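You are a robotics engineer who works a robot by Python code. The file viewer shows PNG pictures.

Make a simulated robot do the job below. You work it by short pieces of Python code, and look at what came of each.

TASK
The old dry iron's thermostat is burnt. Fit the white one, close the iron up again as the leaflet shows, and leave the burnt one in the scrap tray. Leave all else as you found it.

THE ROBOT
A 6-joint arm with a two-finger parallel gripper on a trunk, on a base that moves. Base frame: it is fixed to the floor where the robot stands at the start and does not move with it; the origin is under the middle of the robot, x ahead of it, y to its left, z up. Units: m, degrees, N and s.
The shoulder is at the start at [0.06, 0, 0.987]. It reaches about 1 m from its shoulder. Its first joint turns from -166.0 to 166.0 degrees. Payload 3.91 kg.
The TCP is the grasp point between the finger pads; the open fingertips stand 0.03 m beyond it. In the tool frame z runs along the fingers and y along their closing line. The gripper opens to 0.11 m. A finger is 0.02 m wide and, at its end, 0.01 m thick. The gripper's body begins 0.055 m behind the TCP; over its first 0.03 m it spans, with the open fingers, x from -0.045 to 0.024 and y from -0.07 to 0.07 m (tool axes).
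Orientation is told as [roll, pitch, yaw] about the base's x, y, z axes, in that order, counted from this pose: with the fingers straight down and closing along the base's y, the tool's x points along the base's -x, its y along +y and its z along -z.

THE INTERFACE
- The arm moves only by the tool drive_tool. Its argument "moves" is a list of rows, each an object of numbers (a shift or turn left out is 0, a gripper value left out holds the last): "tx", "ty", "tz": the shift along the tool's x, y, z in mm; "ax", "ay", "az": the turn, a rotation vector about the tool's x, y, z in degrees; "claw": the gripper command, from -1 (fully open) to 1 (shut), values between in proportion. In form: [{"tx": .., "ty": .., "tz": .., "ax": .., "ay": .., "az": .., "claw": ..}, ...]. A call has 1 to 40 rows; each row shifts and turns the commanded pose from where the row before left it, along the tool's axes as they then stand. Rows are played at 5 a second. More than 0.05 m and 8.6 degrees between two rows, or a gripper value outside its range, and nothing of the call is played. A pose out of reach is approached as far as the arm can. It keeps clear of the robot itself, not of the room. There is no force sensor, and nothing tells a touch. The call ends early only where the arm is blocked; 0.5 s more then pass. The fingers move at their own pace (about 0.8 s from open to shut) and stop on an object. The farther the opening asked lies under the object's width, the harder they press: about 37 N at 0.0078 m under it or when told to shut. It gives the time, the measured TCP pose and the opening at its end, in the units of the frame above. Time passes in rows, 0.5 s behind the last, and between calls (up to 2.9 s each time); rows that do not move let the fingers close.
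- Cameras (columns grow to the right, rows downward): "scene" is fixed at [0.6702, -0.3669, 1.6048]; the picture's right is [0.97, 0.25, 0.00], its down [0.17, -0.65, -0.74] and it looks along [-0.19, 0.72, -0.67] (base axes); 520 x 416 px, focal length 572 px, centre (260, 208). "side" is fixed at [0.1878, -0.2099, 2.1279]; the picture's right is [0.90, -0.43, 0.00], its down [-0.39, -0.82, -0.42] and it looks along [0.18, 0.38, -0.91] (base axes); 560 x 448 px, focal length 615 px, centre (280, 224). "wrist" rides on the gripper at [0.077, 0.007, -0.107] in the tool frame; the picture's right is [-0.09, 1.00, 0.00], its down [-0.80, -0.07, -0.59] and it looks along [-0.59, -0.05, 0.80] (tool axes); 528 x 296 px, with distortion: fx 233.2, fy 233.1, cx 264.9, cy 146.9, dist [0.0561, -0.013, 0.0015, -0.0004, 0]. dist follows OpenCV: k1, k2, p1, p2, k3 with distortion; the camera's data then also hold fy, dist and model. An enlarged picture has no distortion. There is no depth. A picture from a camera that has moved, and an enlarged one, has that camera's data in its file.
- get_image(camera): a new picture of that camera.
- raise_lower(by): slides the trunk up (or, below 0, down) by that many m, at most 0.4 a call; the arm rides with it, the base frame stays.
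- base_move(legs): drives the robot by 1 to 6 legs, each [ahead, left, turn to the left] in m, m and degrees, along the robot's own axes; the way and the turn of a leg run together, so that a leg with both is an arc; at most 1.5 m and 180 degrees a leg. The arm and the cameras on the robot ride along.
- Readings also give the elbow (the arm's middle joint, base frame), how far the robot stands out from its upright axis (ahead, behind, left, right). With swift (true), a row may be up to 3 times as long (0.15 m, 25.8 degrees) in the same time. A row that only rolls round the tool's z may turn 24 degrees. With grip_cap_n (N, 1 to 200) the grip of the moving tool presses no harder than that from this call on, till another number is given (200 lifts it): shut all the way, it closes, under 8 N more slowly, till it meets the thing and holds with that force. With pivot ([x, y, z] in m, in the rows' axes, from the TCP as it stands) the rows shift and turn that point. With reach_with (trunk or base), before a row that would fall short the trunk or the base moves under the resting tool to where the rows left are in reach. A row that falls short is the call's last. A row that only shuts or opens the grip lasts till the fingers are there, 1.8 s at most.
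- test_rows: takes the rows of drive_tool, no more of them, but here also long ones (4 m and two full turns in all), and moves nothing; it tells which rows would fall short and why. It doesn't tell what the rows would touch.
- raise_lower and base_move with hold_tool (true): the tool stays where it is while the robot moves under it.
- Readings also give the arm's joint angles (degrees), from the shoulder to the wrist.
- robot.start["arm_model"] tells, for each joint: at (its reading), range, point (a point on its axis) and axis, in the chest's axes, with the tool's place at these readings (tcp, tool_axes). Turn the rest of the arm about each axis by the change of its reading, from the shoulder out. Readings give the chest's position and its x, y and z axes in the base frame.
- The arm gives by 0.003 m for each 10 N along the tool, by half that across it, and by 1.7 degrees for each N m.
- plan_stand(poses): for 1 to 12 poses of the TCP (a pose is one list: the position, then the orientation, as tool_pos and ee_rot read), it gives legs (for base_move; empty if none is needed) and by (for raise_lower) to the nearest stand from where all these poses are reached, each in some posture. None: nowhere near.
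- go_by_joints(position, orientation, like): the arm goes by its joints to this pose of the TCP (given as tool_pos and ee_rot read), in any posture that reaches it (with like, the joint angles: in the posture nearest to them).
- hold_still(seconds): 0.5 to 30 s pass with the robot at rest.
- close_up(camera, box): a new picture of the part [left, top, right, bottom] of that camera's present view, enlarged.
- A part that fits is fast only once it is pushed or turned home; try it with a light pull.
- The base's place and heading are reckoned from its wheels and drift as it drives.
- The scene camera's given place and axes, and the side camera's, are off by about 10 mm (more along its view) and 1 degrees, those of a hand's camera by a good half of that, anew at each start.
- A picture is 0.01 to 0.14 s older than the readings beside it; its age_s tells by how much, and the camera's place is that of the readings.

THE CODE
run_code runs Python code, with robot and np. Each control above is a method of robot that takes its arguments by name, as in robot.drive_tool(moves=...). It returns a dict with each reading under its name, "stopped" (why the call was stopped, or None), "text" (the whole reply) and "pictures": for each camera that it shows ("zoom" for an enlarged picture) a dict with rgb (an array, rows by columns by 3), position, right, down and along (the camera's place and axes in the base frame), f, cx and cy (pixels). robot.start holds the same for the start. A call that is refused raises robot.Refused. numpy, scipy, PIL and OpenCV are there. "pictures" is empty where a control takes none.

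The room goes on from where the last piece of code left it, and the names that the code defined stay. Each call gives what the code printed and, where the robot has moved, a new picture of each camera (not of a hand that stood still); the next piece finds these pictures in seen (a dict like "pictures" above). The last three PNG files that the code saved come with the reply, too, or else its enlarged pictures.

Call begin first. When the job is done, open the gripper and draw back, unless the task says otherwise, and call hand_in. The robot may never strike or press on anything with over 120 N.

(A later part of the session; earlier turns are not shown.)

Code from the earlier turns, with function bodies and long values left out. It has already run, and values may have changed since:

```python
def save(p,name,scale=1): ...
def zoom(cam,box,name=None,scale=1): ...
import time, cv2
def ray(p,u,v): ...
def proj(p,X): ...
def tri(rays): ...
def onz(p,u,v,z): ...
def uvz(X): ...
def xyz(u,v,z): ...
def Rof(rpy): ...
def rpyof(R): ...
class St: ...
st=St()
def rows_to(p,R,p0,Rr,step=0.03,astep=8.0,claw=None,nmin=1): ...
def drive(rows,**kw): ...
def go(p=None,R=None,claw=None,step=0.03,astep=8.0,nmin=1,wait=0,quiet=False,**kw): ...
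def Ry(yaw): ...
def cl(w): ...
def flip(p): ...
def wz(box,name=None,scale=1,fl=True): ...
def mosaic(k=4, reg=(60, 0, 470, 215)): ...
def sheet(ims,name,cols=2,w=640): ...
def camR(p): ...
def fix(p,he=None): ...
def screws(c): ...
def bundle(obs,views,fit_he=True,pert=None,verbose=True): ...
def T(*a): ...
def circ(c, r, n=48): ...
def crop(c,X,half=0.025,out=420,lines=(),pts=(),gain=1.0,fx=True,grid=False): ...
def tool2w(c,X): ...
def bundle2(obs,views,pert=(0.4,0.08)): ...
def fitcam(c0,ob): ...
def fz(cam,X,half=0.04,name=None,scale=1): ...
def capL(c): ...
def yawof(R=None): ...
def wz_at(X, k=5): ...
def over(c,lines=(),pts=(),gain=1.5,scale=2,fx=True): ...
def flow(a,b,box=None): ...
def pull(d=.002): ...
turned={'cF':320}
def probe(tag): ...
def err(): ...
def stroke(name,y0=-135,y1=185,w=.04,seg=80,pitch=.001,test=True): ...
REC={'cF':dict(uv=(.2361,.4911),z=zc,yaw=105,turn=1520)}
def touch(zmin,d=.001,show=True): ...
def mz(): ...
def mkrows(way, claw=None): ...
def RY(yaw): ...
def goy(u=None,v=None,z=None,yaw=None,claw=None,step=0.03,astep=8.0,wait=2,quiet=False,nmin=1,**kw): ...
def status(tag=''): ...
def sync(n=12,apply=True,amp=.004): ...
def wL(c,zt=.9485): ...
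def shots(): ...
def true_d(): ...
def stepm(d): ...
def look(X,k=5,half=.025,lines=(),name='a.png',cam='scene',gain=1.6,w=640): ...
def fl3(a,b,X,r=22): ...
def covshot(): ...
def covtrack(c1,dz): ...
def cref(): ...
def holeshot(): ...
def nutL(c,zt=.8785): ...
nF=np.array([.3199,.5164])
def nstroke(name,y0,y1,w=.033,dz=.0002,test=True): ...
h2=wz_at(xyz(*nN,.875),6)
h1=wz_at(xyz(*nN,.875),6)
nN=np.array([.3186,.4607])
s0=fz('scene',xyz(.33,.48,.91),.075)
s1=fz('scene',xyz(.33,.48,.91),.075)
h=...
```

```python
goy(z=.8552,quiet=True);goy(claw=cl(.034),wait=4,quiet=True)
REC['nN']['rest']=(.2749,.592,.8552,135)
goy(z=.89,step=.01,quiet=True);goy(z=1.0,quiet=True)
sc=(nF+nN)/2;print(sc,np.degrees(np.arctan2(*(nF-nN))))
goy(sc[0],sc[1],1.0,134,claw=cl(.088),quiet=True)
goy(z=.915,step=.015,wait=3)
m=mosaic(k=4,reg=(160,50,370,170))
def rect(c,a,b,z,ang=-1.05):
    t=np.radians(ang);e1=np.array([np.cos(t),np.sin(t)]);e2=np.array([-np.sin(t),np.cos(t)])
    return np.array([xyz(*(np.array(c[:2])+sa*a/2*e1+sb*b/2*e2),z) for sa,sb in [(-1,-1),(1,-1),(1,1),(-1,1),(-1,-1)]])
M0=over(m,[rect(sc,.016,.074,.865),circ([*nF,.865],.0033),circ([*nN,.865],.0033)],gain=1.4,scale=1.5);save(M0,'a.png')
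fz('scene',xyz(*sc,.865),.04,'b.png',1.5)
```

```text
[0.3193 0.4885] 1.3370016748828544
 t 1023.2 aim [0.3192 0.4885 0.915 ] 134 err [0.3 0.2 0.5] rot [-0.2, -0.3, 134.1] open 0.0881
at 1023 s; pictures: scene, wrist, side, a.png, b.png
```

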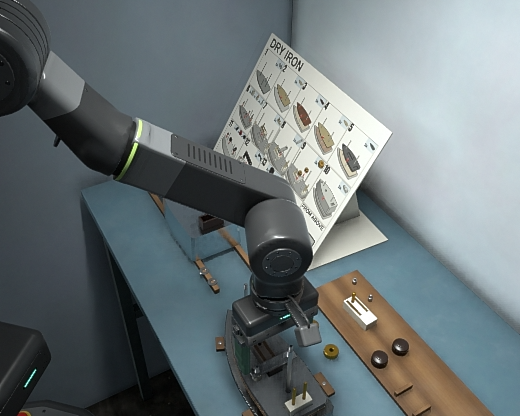

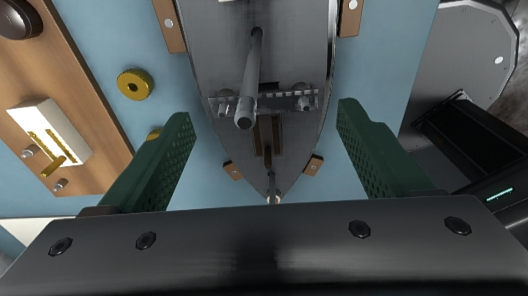

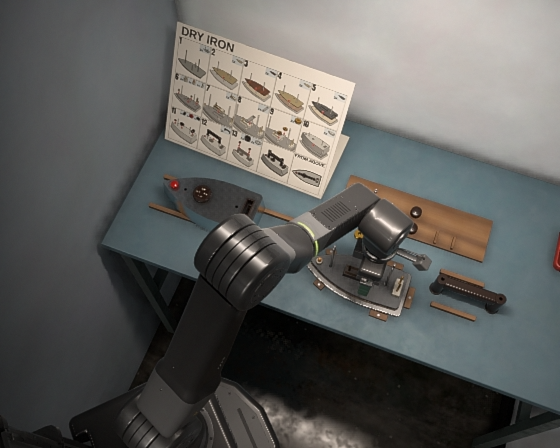

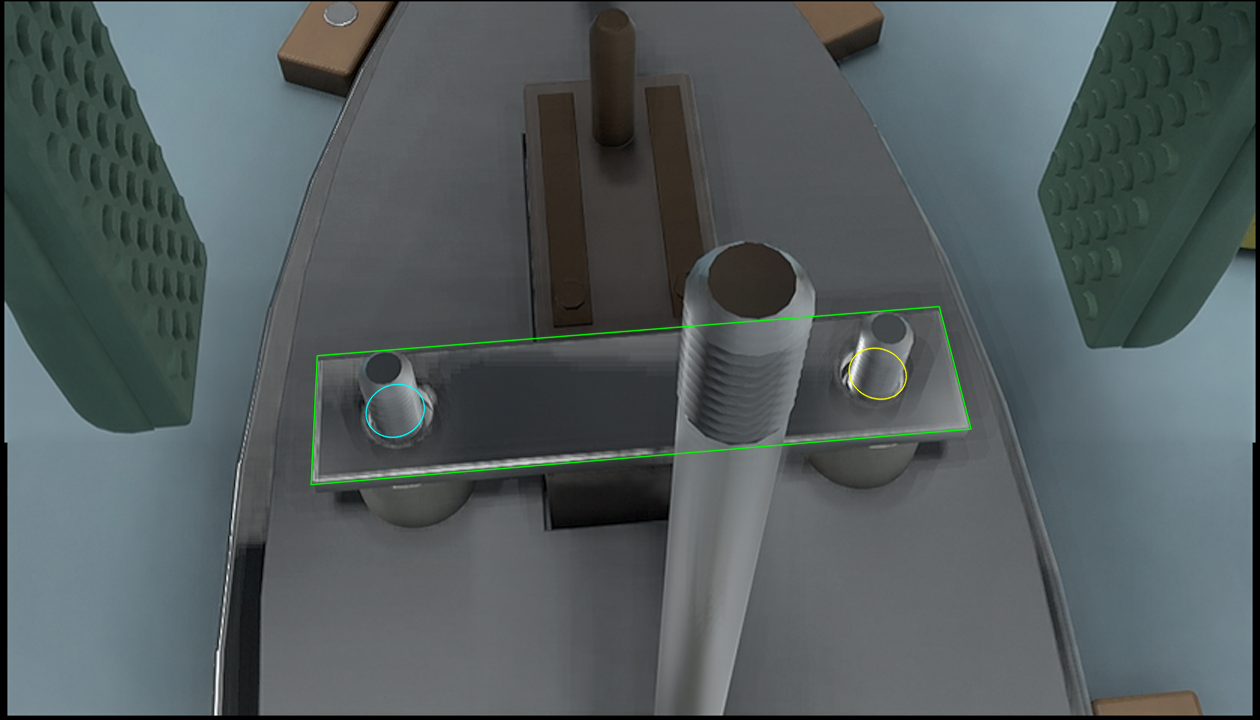

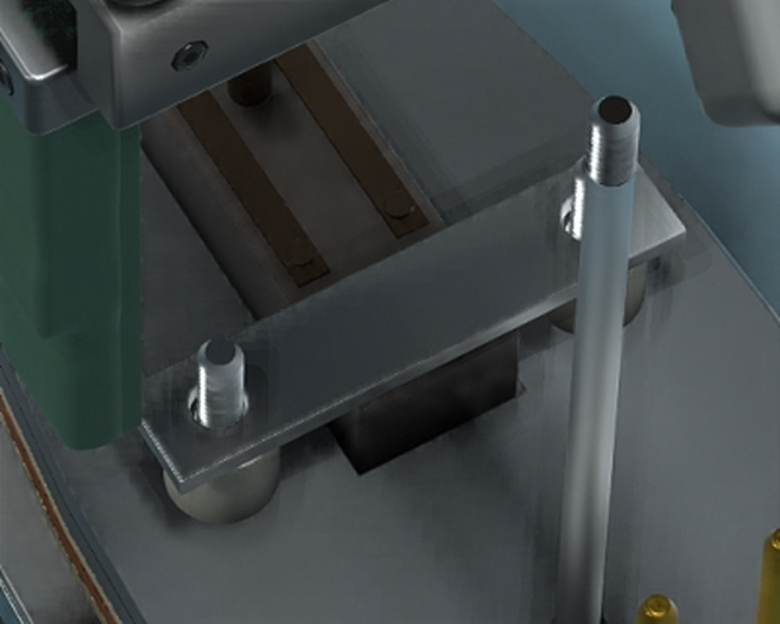

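```python
goy(z=.890,step=.005)
goy(claw=1,wait=7,grip_cap_n=20)
REC['strap']=dict(uv=tuple(uvz(st.p)[:2]),z=.890,yaw=134)
SREF0=mosaic(k=4,reg=(160,80,370,170))
goy(z=.899,step=.002);SREF1=mosaic(k=4,reg=(160,80,370,170))
goy(z=.912,step=.002);SREF2=mosaic(k=4,reg=(160,80,370,170))
sheet([over(x,gain=1.4,scale=1) for x in (SREF0,SREF1,SREF2)],'a.png',1,800)
```

```text
t 1024.7 aim [0.3192 0.4885 0.89  ] 134 err [-1.2  1.5  0.1] rot [-0.2, -0.3, 134.1] open 0.0881
 t 1027.3 aim [0.3192 0.4885 0.89  ] 134 err [0.6 0.  1.4] rot [0.1, -0.2, 134.1] open 0.0757
 t 1028.8 aim [0.3192 0.4885 0.899 ] 134 err [ 0.4  0.9 -0.6] rot [0.0, -0.1, 134.1] open 0.0757
 t 1030.7 aim [0.3192 0.4885 0.912 ] 134 err [ 0.7 -0.3  0.2] rot [0.0, -0.2, 134.1] open 0.0757
at 1031 s; pictures: scene, wrist, side, a.png
```

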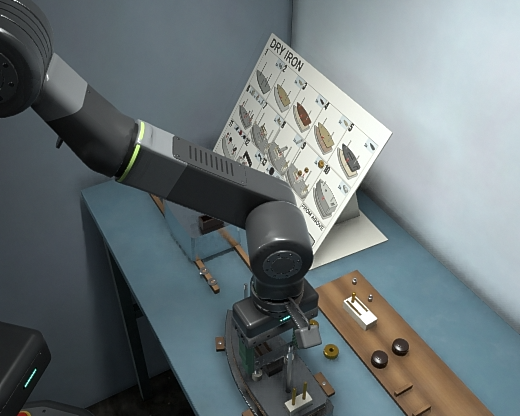

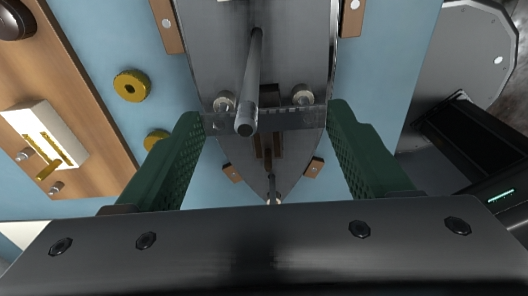

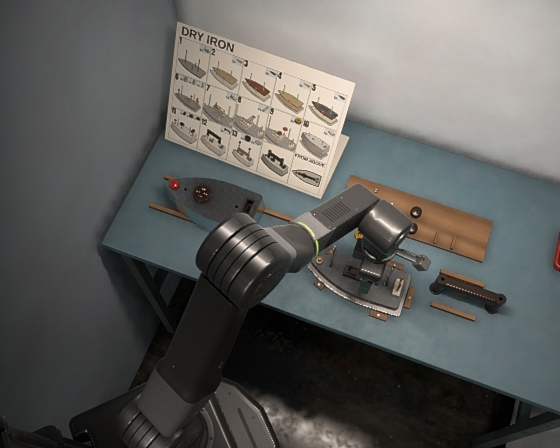

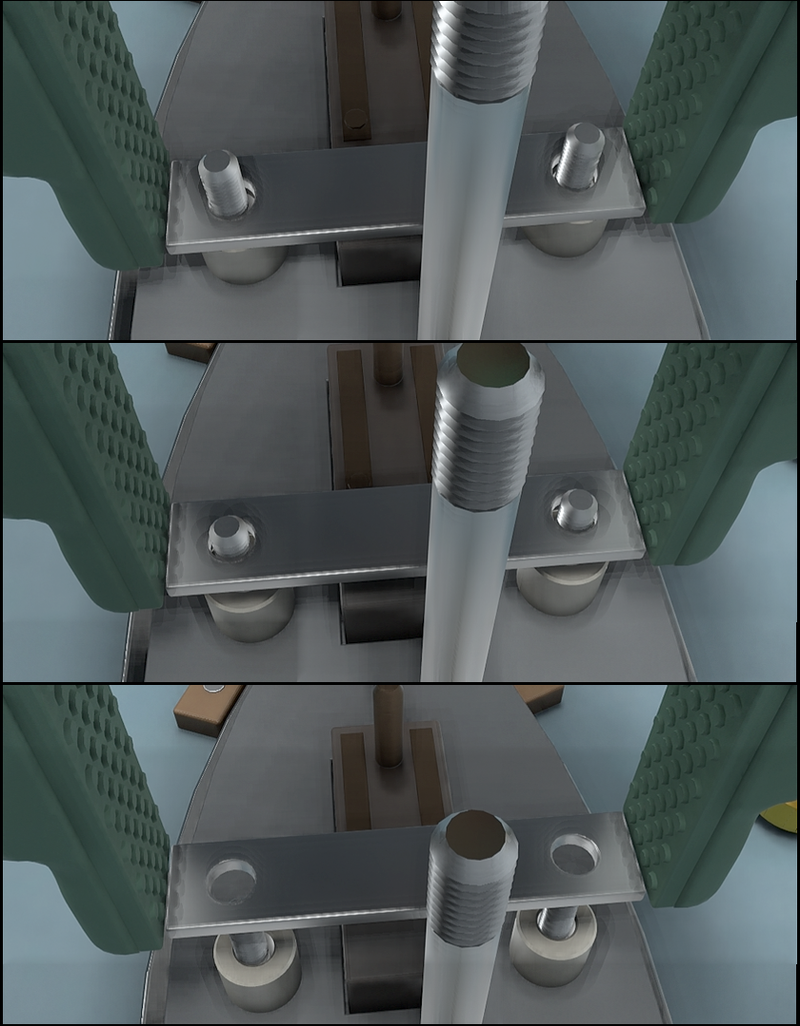

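```python
goy(z=1.0,step=.012,quiet=True)
goy(.4635,.645,1.0,44,step=.02,quiet=True)
goy(z=.885,step=.015,wait=3)
m=mosaic(k=3,reg=(160,30,370,170));M1=over(m,gain=1.4,scale=1.5);save(M1,'a.png')
```

```text
t 1038.0 aim [0.4634 0.645  0.885 ] 44 err [-1.5  0.9 -0.3] rot [-0.1, 0.1, 44.3] open 0.0757
at 1038 s; pictures: scene, wrist, side, a.png
```

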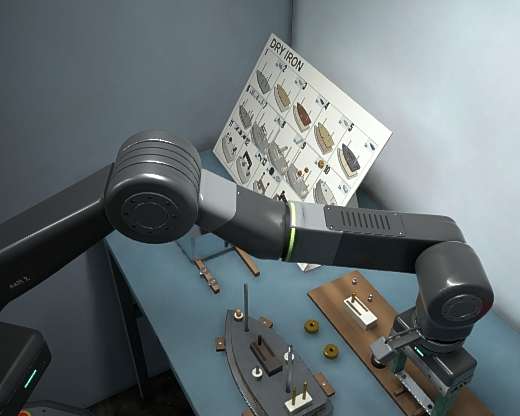

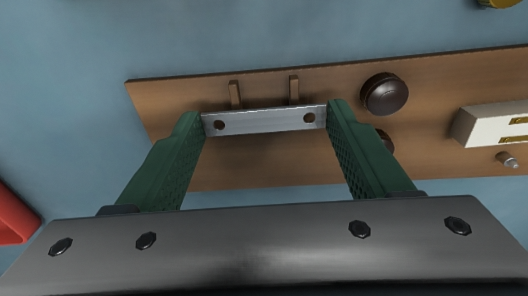

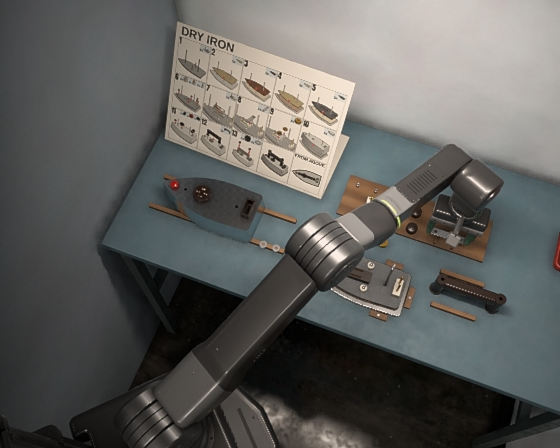

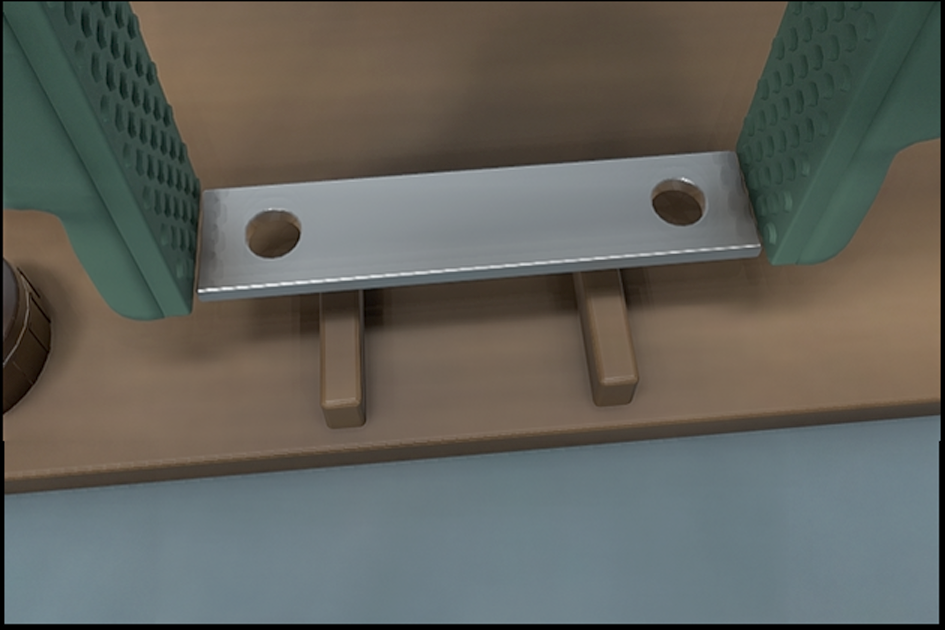

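```python
print([uvz(onz(fix(M1),x,y,z)) for x,y,z in [(346,427,.829),(614,405,.829),(342,404,.837),(618,380,.837)]])
a=uvz(onz(fix(M1),346,427,.829));b=uvz(onz(fix(M1),614,405,.829));c=(a+b)/2
goy(c[0],c[1]+.015,.870,step=.005,quiet=True)
print(touch(.858,d=.0012));status()
h=wz_at(st.p-[0,0,.028],2.6);save(over(h,scale=1.5),'a.png')
```

```text
[array([0.442 , 0.6285, 0.829 ]), array([0.4818, 0.6275, 0.829 ]), array([0.4422, 0.6289, 0.837 ]), array([0.4816, 0.6282, 0.837 ])]
[(0.8688, 0.8694), (0.8676, 0.8694)]
True
 t 1040.5 aim [0.4619 0.643  0.8676] 44 err [-1.8  0.2  1.8] rot [-0.1, 0.0, 44.3] open 0.0757
at 1041 s; pictures: scene, wrist, side, a.png
```

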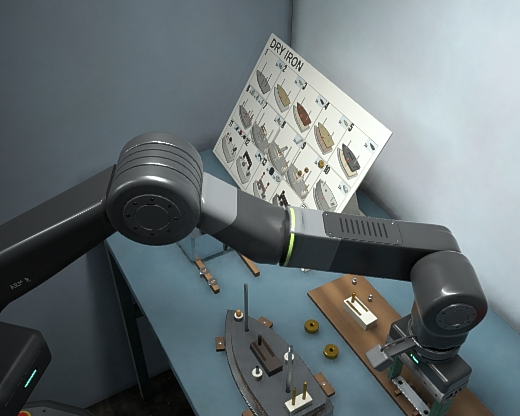

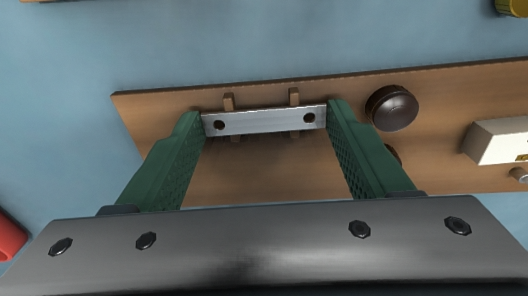

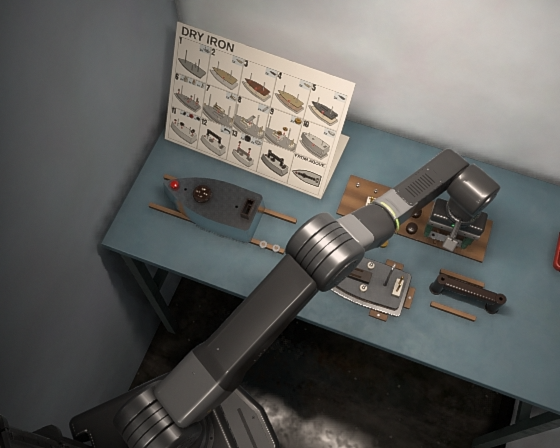

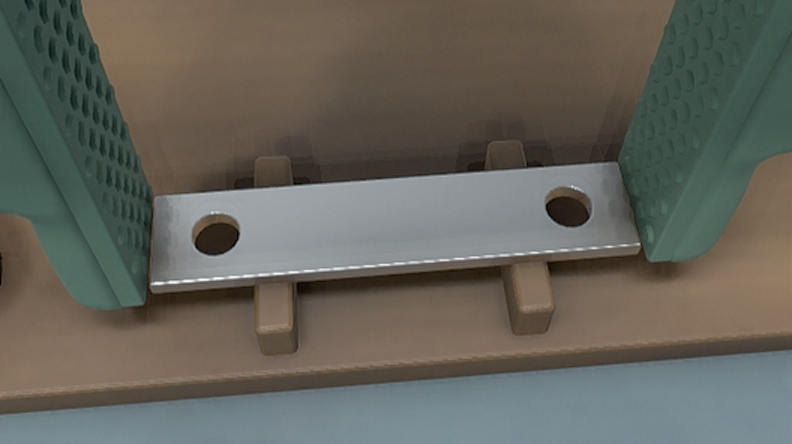

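```python
print(touch(.8595,d=.0016));status()
```

```text
[(0.866, 0.8693), (0.8644, 0.869)]
True
 t 1041.5 aim [0.4619 0.643  0.8644] 44 err [-1.8  0.2  4.6] rot [-0.1, 0.0, 44.3] open 0.0757
at 1042 s; pictures: scene, wrist, side
```

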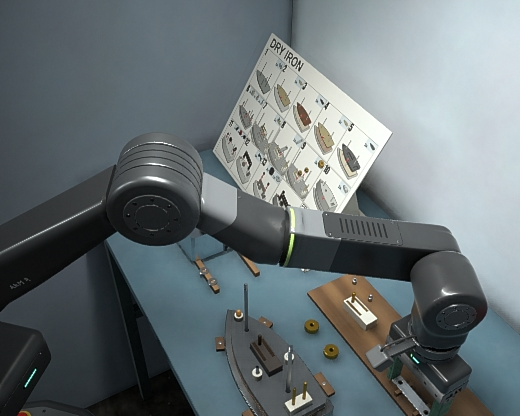

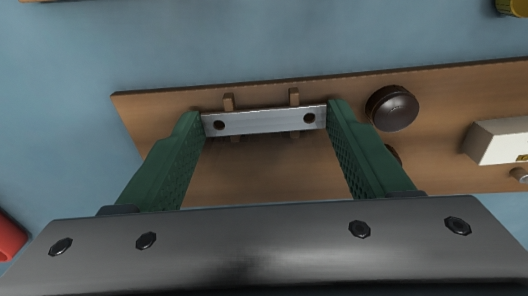

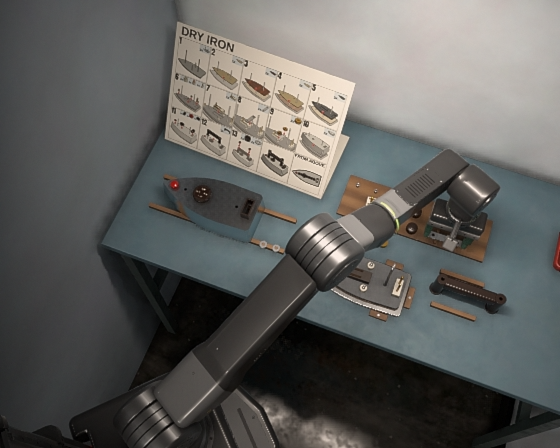

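```python
goy(z=.8683,quiet=True);SREF3=mosaic(k=4,reg=(160,80,370,170))
goy(claw=cl(.086),wait=4,quiet=True)
REC['strap']['rest']=(.4619,.643,.8683,44)
goy(z=.90,step=.008,quiet=True);goy(z=1.0,quiet=True)
tC=np.array([.298,.4889])
goy(tC[0],tC[1],1.0,134,claw=cl(.034),quiet=True)
goy(z=.905,step=.015,wait=3)
m=mosaic(k=5,reg=(200,50,330,190))
M0=over(m,[rect(tC,.058,.0225,.8626),rect(tC,.060,.0245,.850)],gain=1.6,scale=1.3);save(M0,'a.png')
```

```text
t 1051.4 aim [0.2979 0.4889 0.905 ] 134 err [-0.9  0.5  0.8] rot [-0.2, 0.0, 134.0] open 0.034
at 1051 s; pictures: scene, wrist, side, a.png
```

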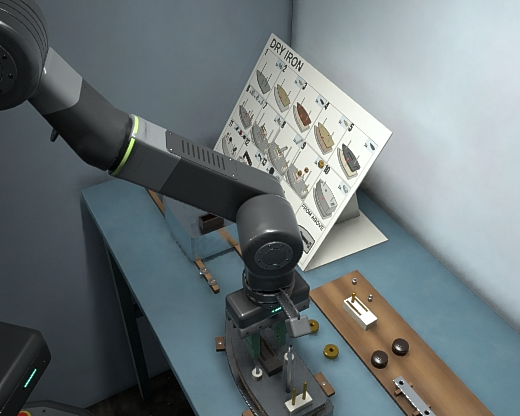

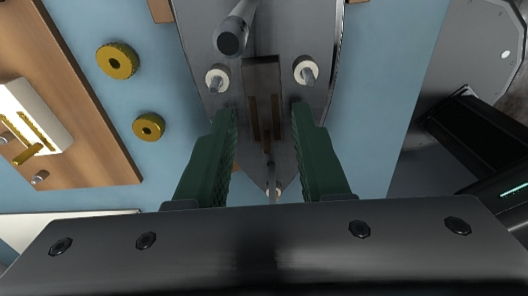

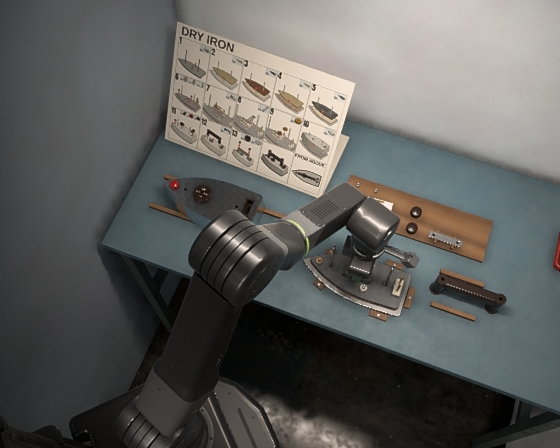

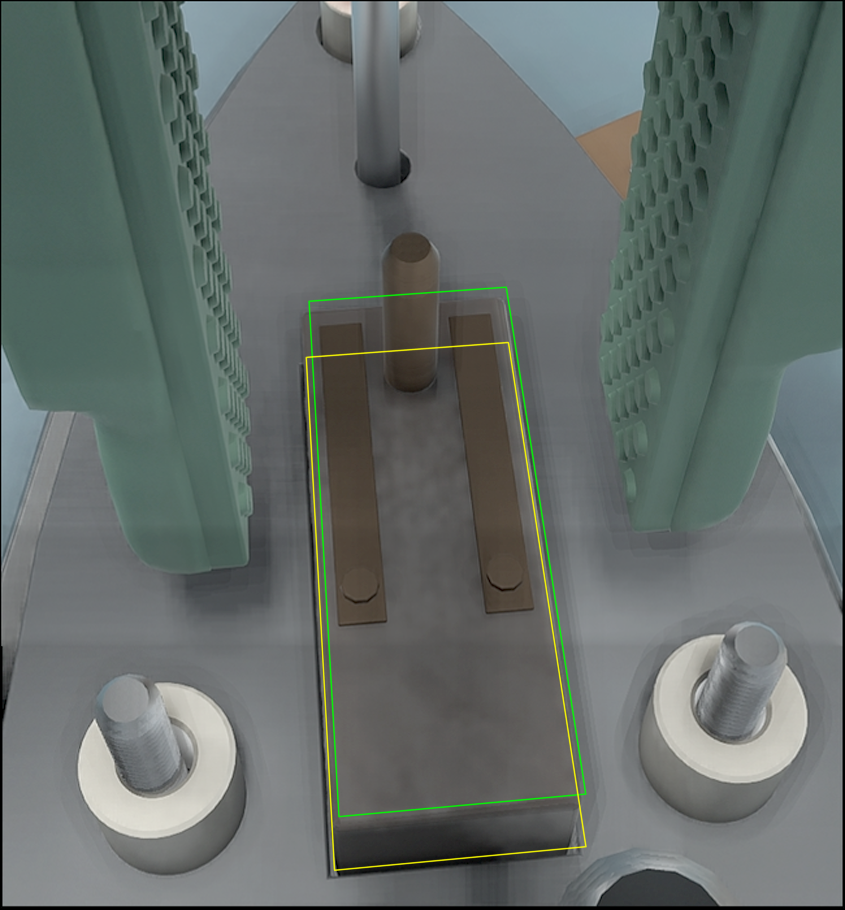

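```python
goy(.2975,.4885,.884,step=.005)
goy(claw=1,wait=7,grip_cap_n=25)
REC['th']=dict(uv=(.2975,.4885),z=.884,yaw=134)
TREF0=mosaic(k=5,reg=(200,50,330,190))
goy(z=.888,step=.001)
goy(z=.903,step=.003)
TREF1=mosaic(k=5,reg=(200,50,330,190))
sheet([over(x,gain=1.7,scale=1) for x in (TREF0,TREF1)],'a.png',2,600)
```

```text
t 1052.9 aim [0.2975 0.4885 0.884 ] 134 err [-0.1  1.2  0.4] rot [-0.2, 0.0, 134.0] open 0.034
 t 1055.9 aim [0.2975 0.4885 0.884 ] 134 err [-0.4  1.5  0.4] rot [0.1, -0.1, 134.1] open 0.023
 t 1057.4 aim [0.2975 0.4885 0.888 ] 134 err [-0.8  1.3 -0.1] rot [0.0, -0.1, 134.1] open 0.023
 t 1059.1 aim [0.2975 0.4885 0.903 ] 134 err [-0.1  0.6  1.3] rot [0.1, -0.1, 134.1] open 0.023
at 1059 s; pictures: scene, wrist, side, a.png
```

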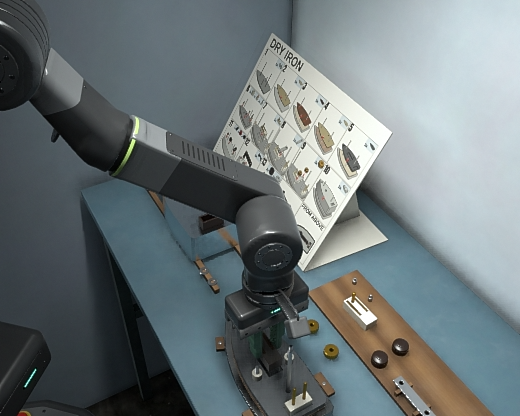

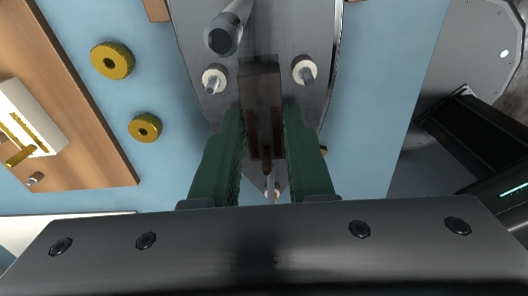

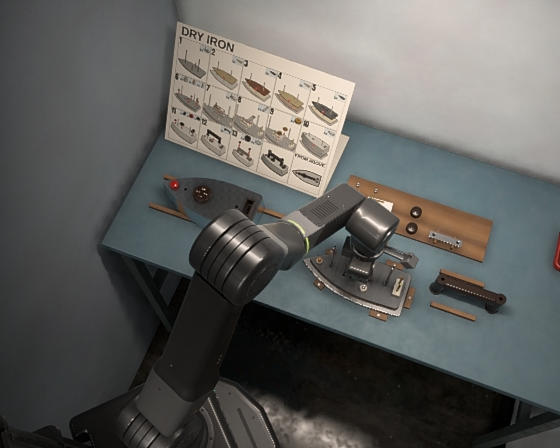

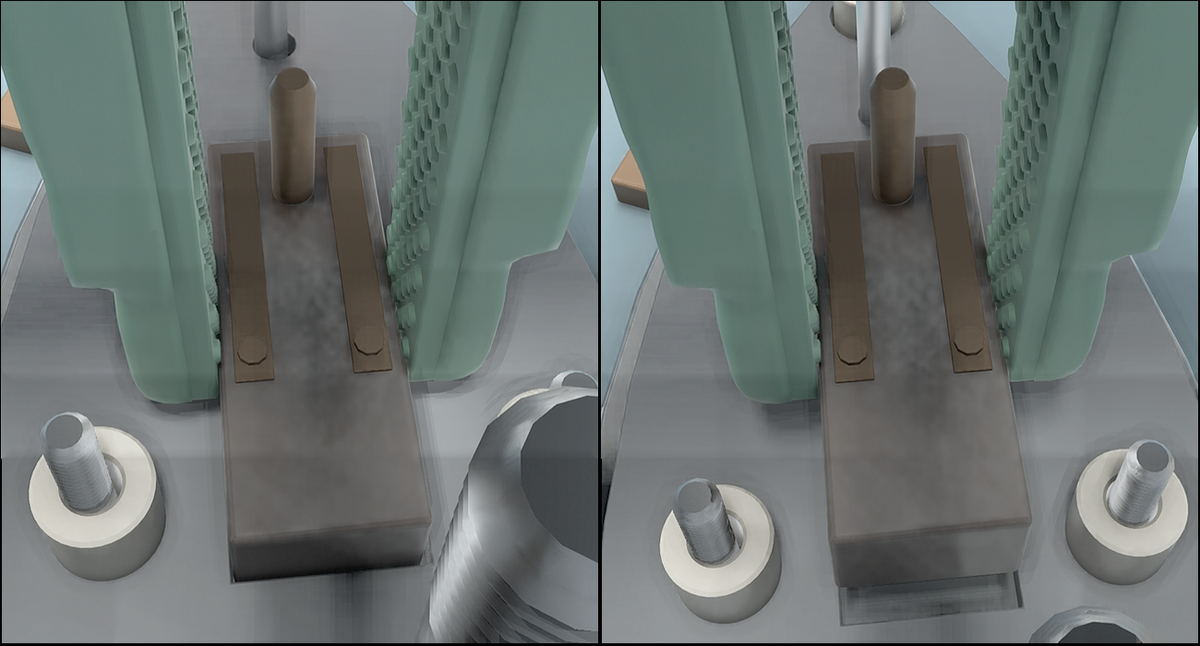

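```python
goy(z=1.01,step=.012,quiet=True)
goy(.210,.590,1.01,134,step=.02,quiet=True)
goy(z=.885,step=.02,quiet=True);goy(z=.868,step=.005,quiet=True)
print(touch(.854,d=.0014));status()
```

```text
[(0.8666, 0.8674), (0.8652, 0.8667), (0.8638, 0.8659), (0.8624, 0.8635), (0.861, 0.8632), (0.8596, 0.8632)]
True
 t 1070.6 aim [0.2099 0.59   0.8596] 134 err [ 1.9 -0.2  3.6] rot [0.0, 0.0, 134.1] open 0.023
at 1071 s; pictures: scene, wrist, side
```

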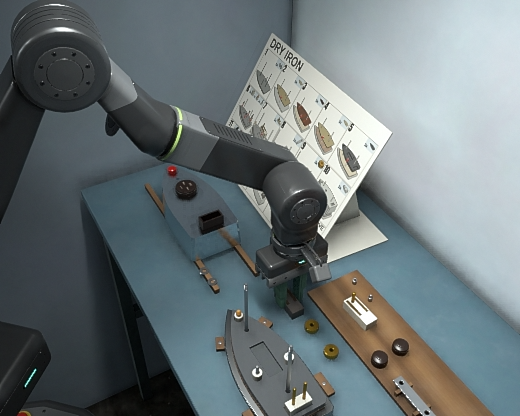

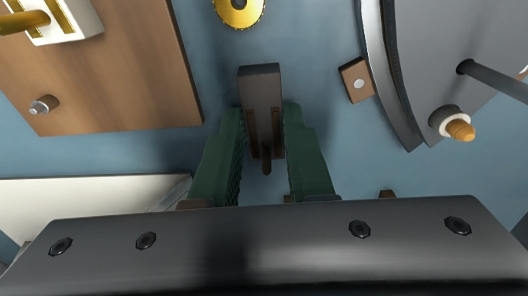

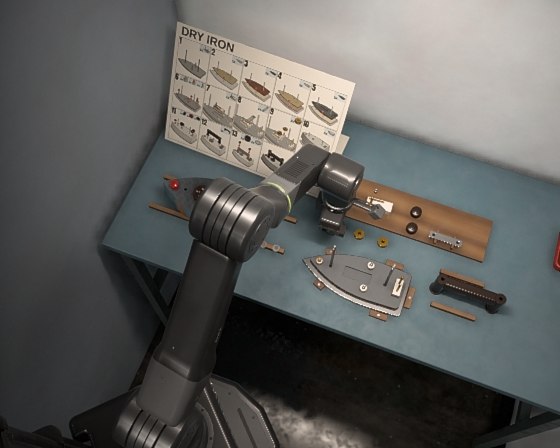

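```python
goy(z=.8625,quiet=True);goy(claw=cl(.036),wait=4,quiet=True)
REC['th']['rest']=(.2099,.590,.8625,134)
goy(z=.91,step=.01,quiet=True);goy(z=1.0,quiet=True)
goy(.2975,.4885,1.0,134,quiet=True);goy(z=.905,step=.015,wait=3,quiet=True)
m=mosaic(k=5,reg=(210,45,320,160))
PK=over(m,[rect([.2980,.4886],.060,.0245,.850)],gain=1.6,scale=1.1)
goy(z=1.0,quiet=True)
tW=np.array([.298,.676])
goy(tW[0],tW[1],1.0,136,quiet=True);goy(z=.892,step=.015,wait=3)
m=mosaic(k=5,reg=(210,45,320,160))
WT=over(m,[rect(tW,.058,.023,.848,1.)],gain=1.2,scale=1.1)
sheet([PK,WT],'a.png',2,605)
```

```text
t 1085.4 aim [0.298 0.676 0.892] 136 err [-0.6 -0.2  0.4] rot [-0.3, 0.0, 136.1] open 0.0361
at 1085 s; pictures: scene, wrist, side, a.png
```

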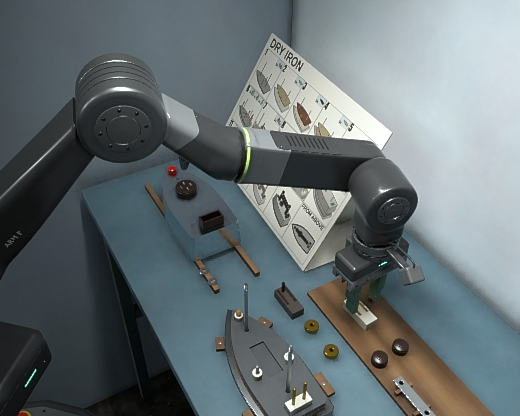

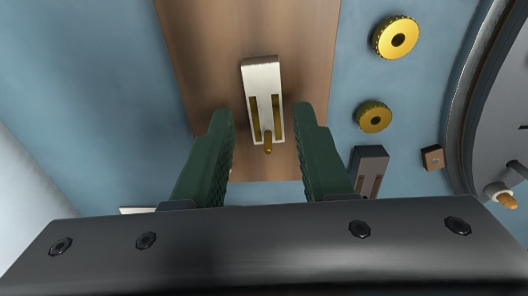

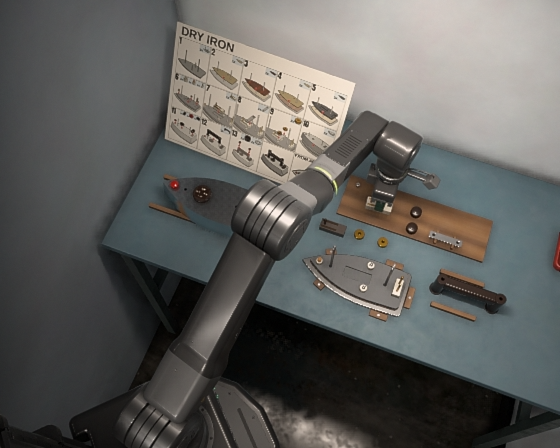

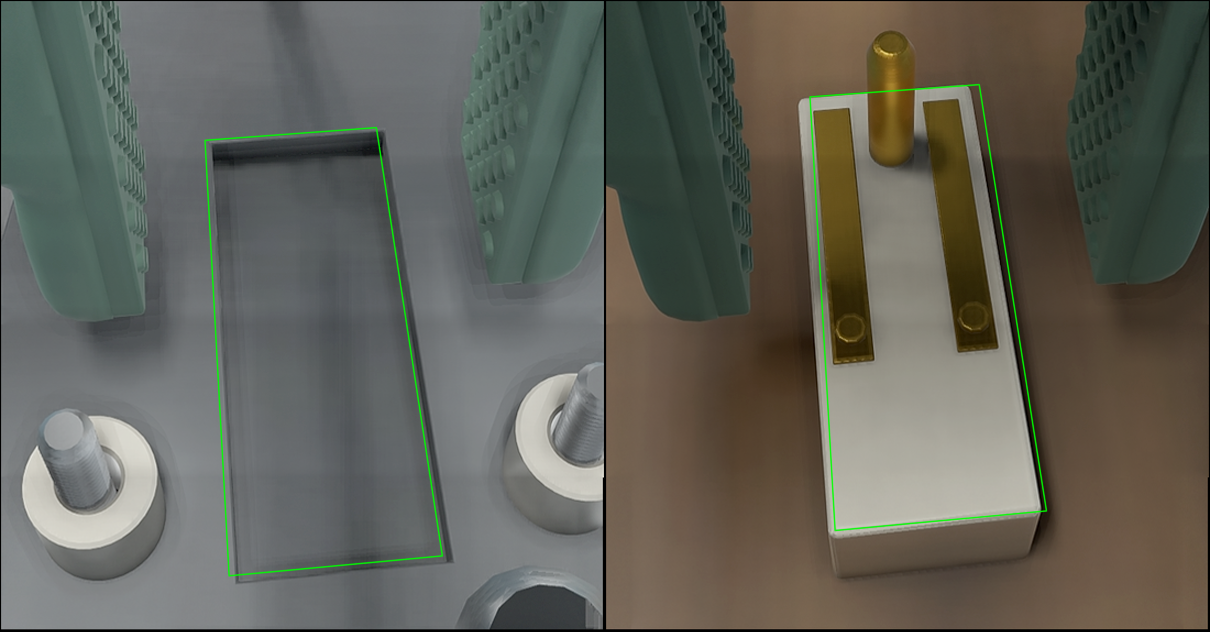

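```python
goy(.2978,.675,.8695,136.9,step=.005)
goy(claw=1,wait=7,grip_cap_n=25)
goy(z=.89,step=.004)
TW1=mosaic(k=5,reg=(200,50,330,190))
def edges(c):
    g=cv2.GaussianBlur(cv2.cvtColor(c['rgb'],cv2.COLOR_RGB2GRAY),(0,0),1.2).astype(np.float32);g=np.log(g+10)
    return np.hypot(cv2.Sobel(g,cv2.CV_32F,1,0),cv2.Sobel(g,cv2.CV_32F,0,1))
def blend(a,b,name,scale=1.3):
    ea,eb=edges(a),edges(b);f=lambda e:np.clip(e/np.percentile(e,98.5),0,1)*255
    im=np.stack([f(ea),f(eb),f(eb)],-1).astype(np.uint8);save(dict(rgb=im),name,scale)
blend(TREF1,TW1,'a.png',1.3)
```

```text
t 1087.1 aim [0.2978 0.675  0.8695] 136.9 err [-1.1  0.8 -0.8] rot [-0.1, 0.0, 137.1] open 0.0361
 t 1089.9 aim [0.2978 0.675  0.8695] 136.9 err [-1.3  1.1 -0.8] rot [-0.2, 0.2, 137.0] open 0.0229
 t 1091.6 aim [0.2978 0.675  0.89  ] 136.9 err [-0.3  0.1  0.4] rot [-0.3, 0.2, 137.0] open 0.0229
at 1092 s; pictures: scene, wrist, side, a.png
```

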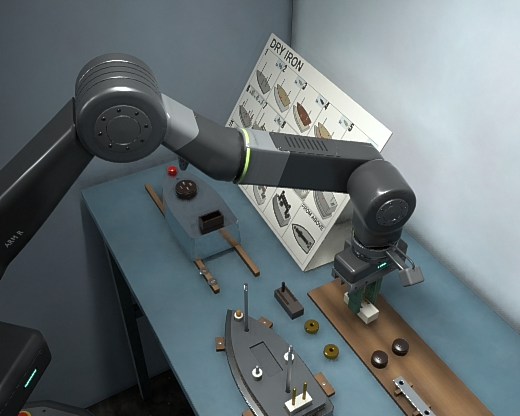

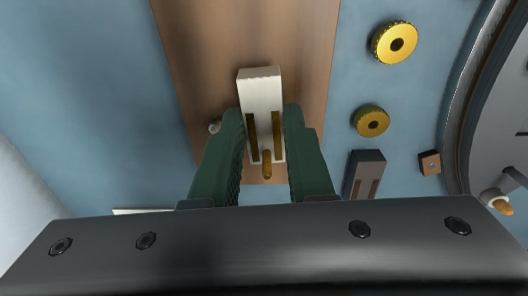

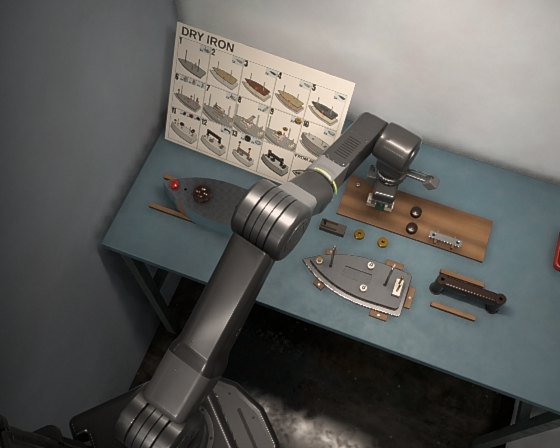

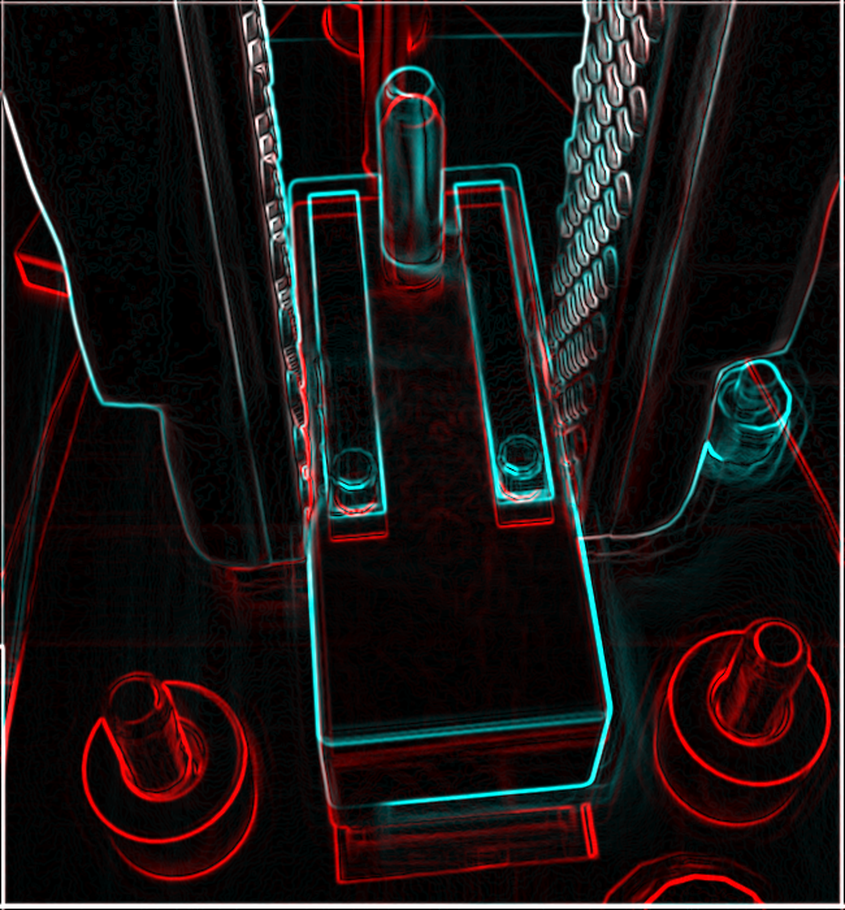

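```python
goy(z=1.01,step=.02,quiet=True)
goy(.2982,.4886,1.01,134,step=.02,quiet=True)
goy(z=.905,step=.015,quiet=True);goy(z=.8905,step=.005,wait=3)
m=mosaic(k=5,reg=(200,35,330,150))
M0=over(m,[rect([.2982,.4886],.060,.0245,.850),circ([*nF,.8765],.002),circ([*nN,.8765],.002)],gain=1.3,scale=1.4);save(M0,'a.png')
s=fz('scene',xyz(.31,.489,.855),.03,'b.png',1.4)
```

```text
t 1099.2 aim [0.2982 0.4886 0.8905] 134 err [0.2 2.  0.7] rot [-0.2, -0.1, 133.9] open 0.0229
at 1099 s; pictures: scene, wrist, side, a.png, b.png
```

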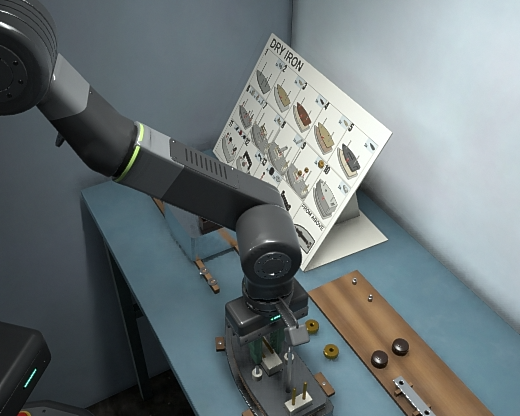

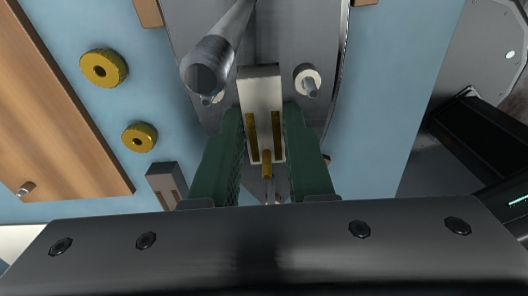

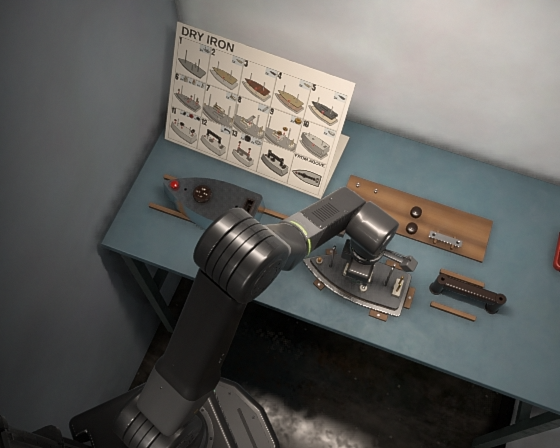

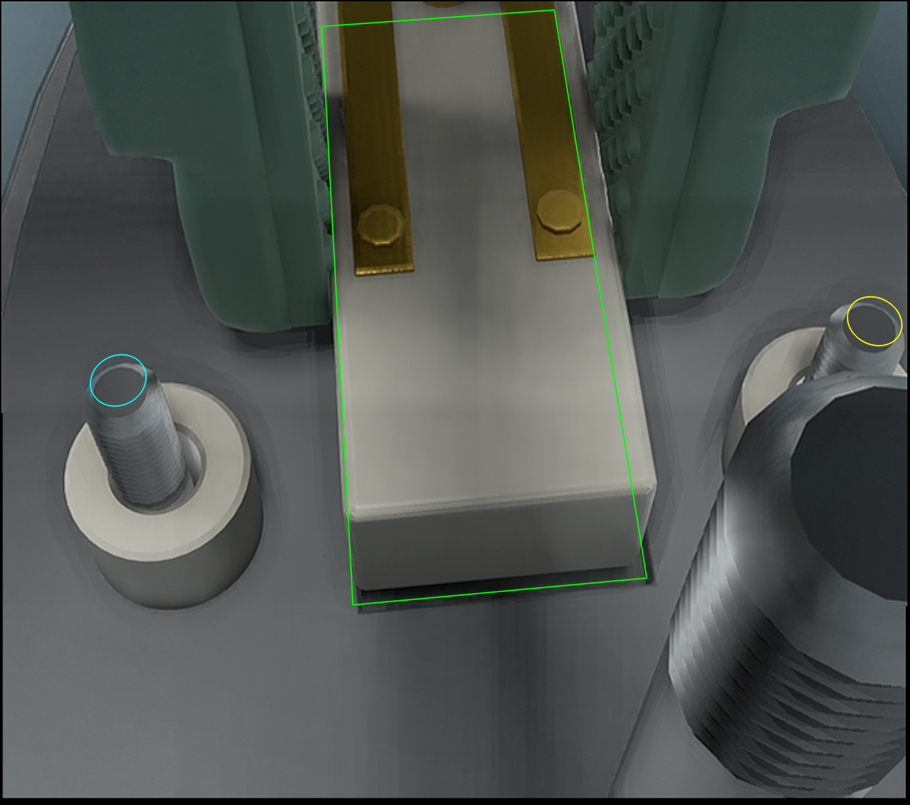

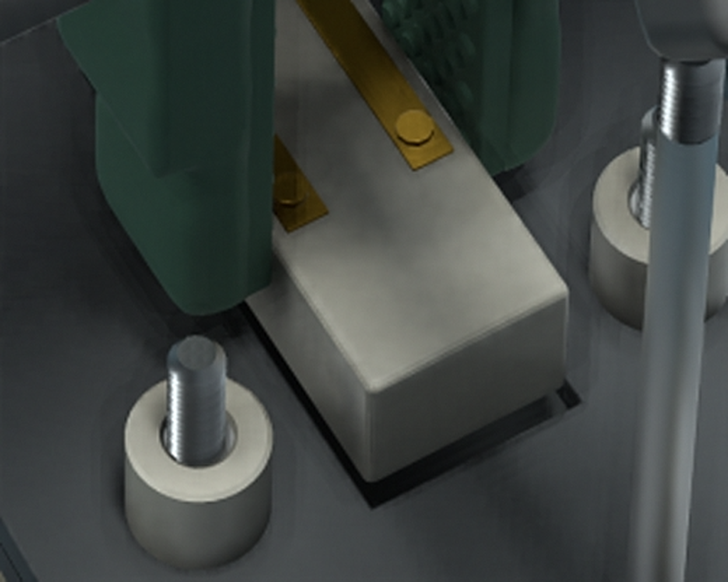

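```python
goy(.2982,.4895,.8865,step=.002,wait=2)
print(touch(.8785,d=.0014));status()
m=mosaic(k=5,reg=(200,35,330,150))
s=fz('scene',xyz(.31,.489,.855),.03)
sheet([over(m,gain=1.3,scale=1),over(s,fx=False,gain=1.3)],'a.png',2,600)
```

```text
t 1100.3 aim [0.2982 0.4895 0.8865] 134 err [-0.1  0.8 -0.1] rot [-0.2, -0.1, 133.9] open 0.0229
[(0.8851, 0.885), (0.8837, 0.8841), (0.8823, 0.8824), (0.8809, 0.882), (0.8795, 0.8819)]
False
 t 1102.9 aim [0.2982 0.4895 0.8795] 134 err [-1.1  1.1  2.4] rot [-0.1, 0.0, 133.9] open 0.0229
at 1103 s; pictures: scene, wrist, side, a.png
```

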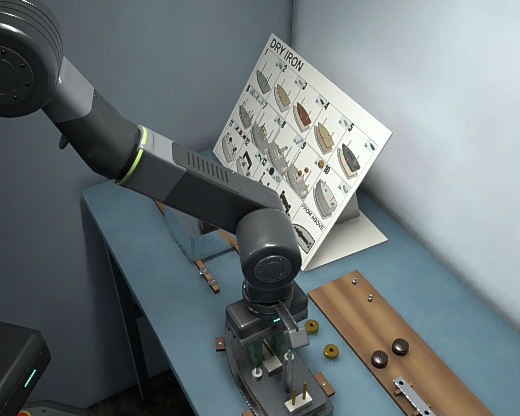

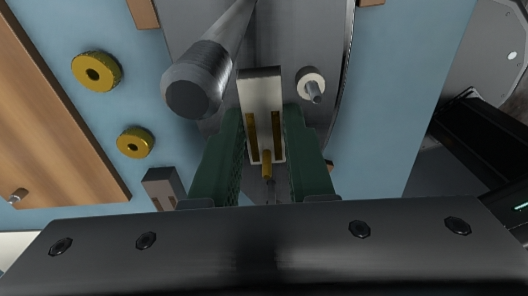

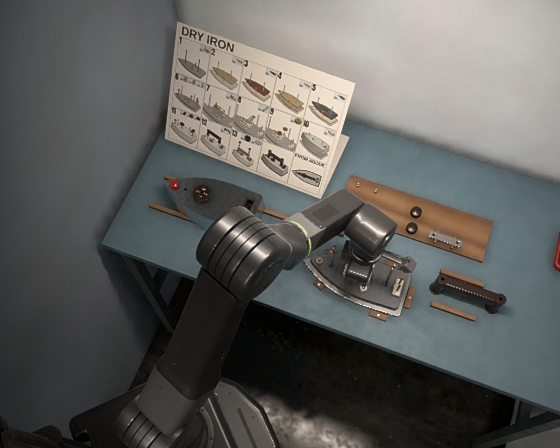

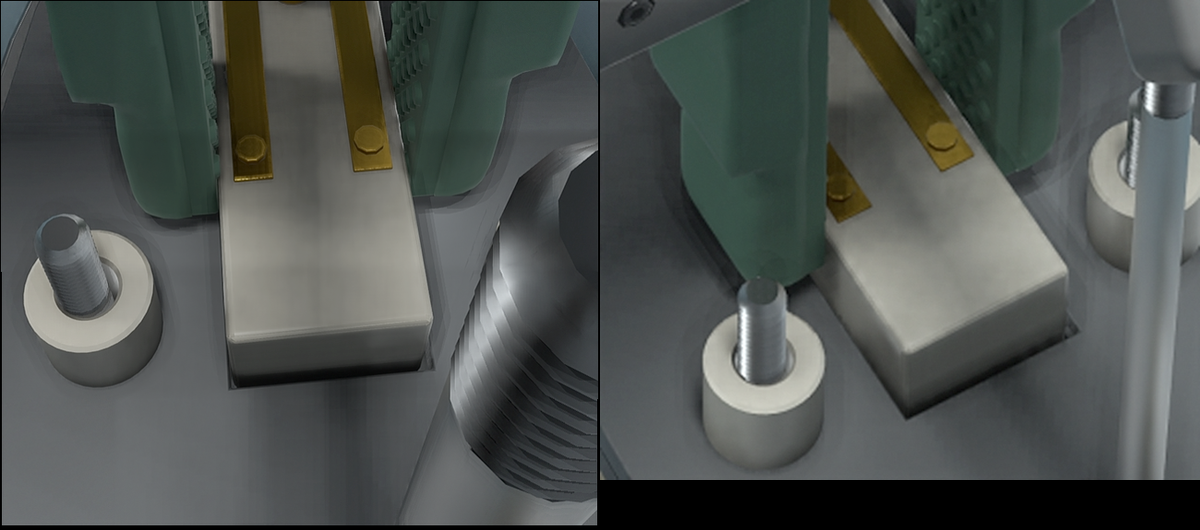

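```python
goy(z=.8812,quiet=True);goy(claw=cl(.034),wait=5,quiet=True)
goy(.2979,.4889,.905,step=.005,wait=3,quiet=True)
m=mosaic(k=5,reg=(200,50,330,190))
M0=over(m,[rect(tC,.058,.0225,.8626),rect(tC,.060,.0245,.850)],gain=1.2,scale=1);
goy(z=1.0,step=.02,quiet=True)
u,v,z,y=REC['strap']['rest']
goy(u,v,1.0,y,claw=cl(.086),quiet=True);goy(z=.885,step=.02,quiet=True);goy(z=z-.0005,step=.005)
goy(claw=1,wait=7,grip_cap_n=20)
goy(z=.89,step=.004)
SN=mosaic(k=4,reg=(160,80,370,170))
save(M0,'a.png');blend(SREF2,SN,'b.png',1.3)
```

```text
t 1114.5 aim [0.4618 0.643  0.8678] 44 err [-0.3  1.6 -0.4] rot [-0.1, -0.2, 44.0] open 0.0855
 t 1117.1 aim [0.4618 0.643  0.8678] 44 err [-0.5  1.9 -0.4] rot [0.0, 0.0, 44.1] open 0.0757
 t 1118.8 aim [0.4619 0.643  0.89  ] 44 err [-1.2  1.2 -1.1] rot [0.0, 0.0, 44.1] open 0.0757
at 1119 s; pictures: scene, wrist, side, a.png, b.png
```

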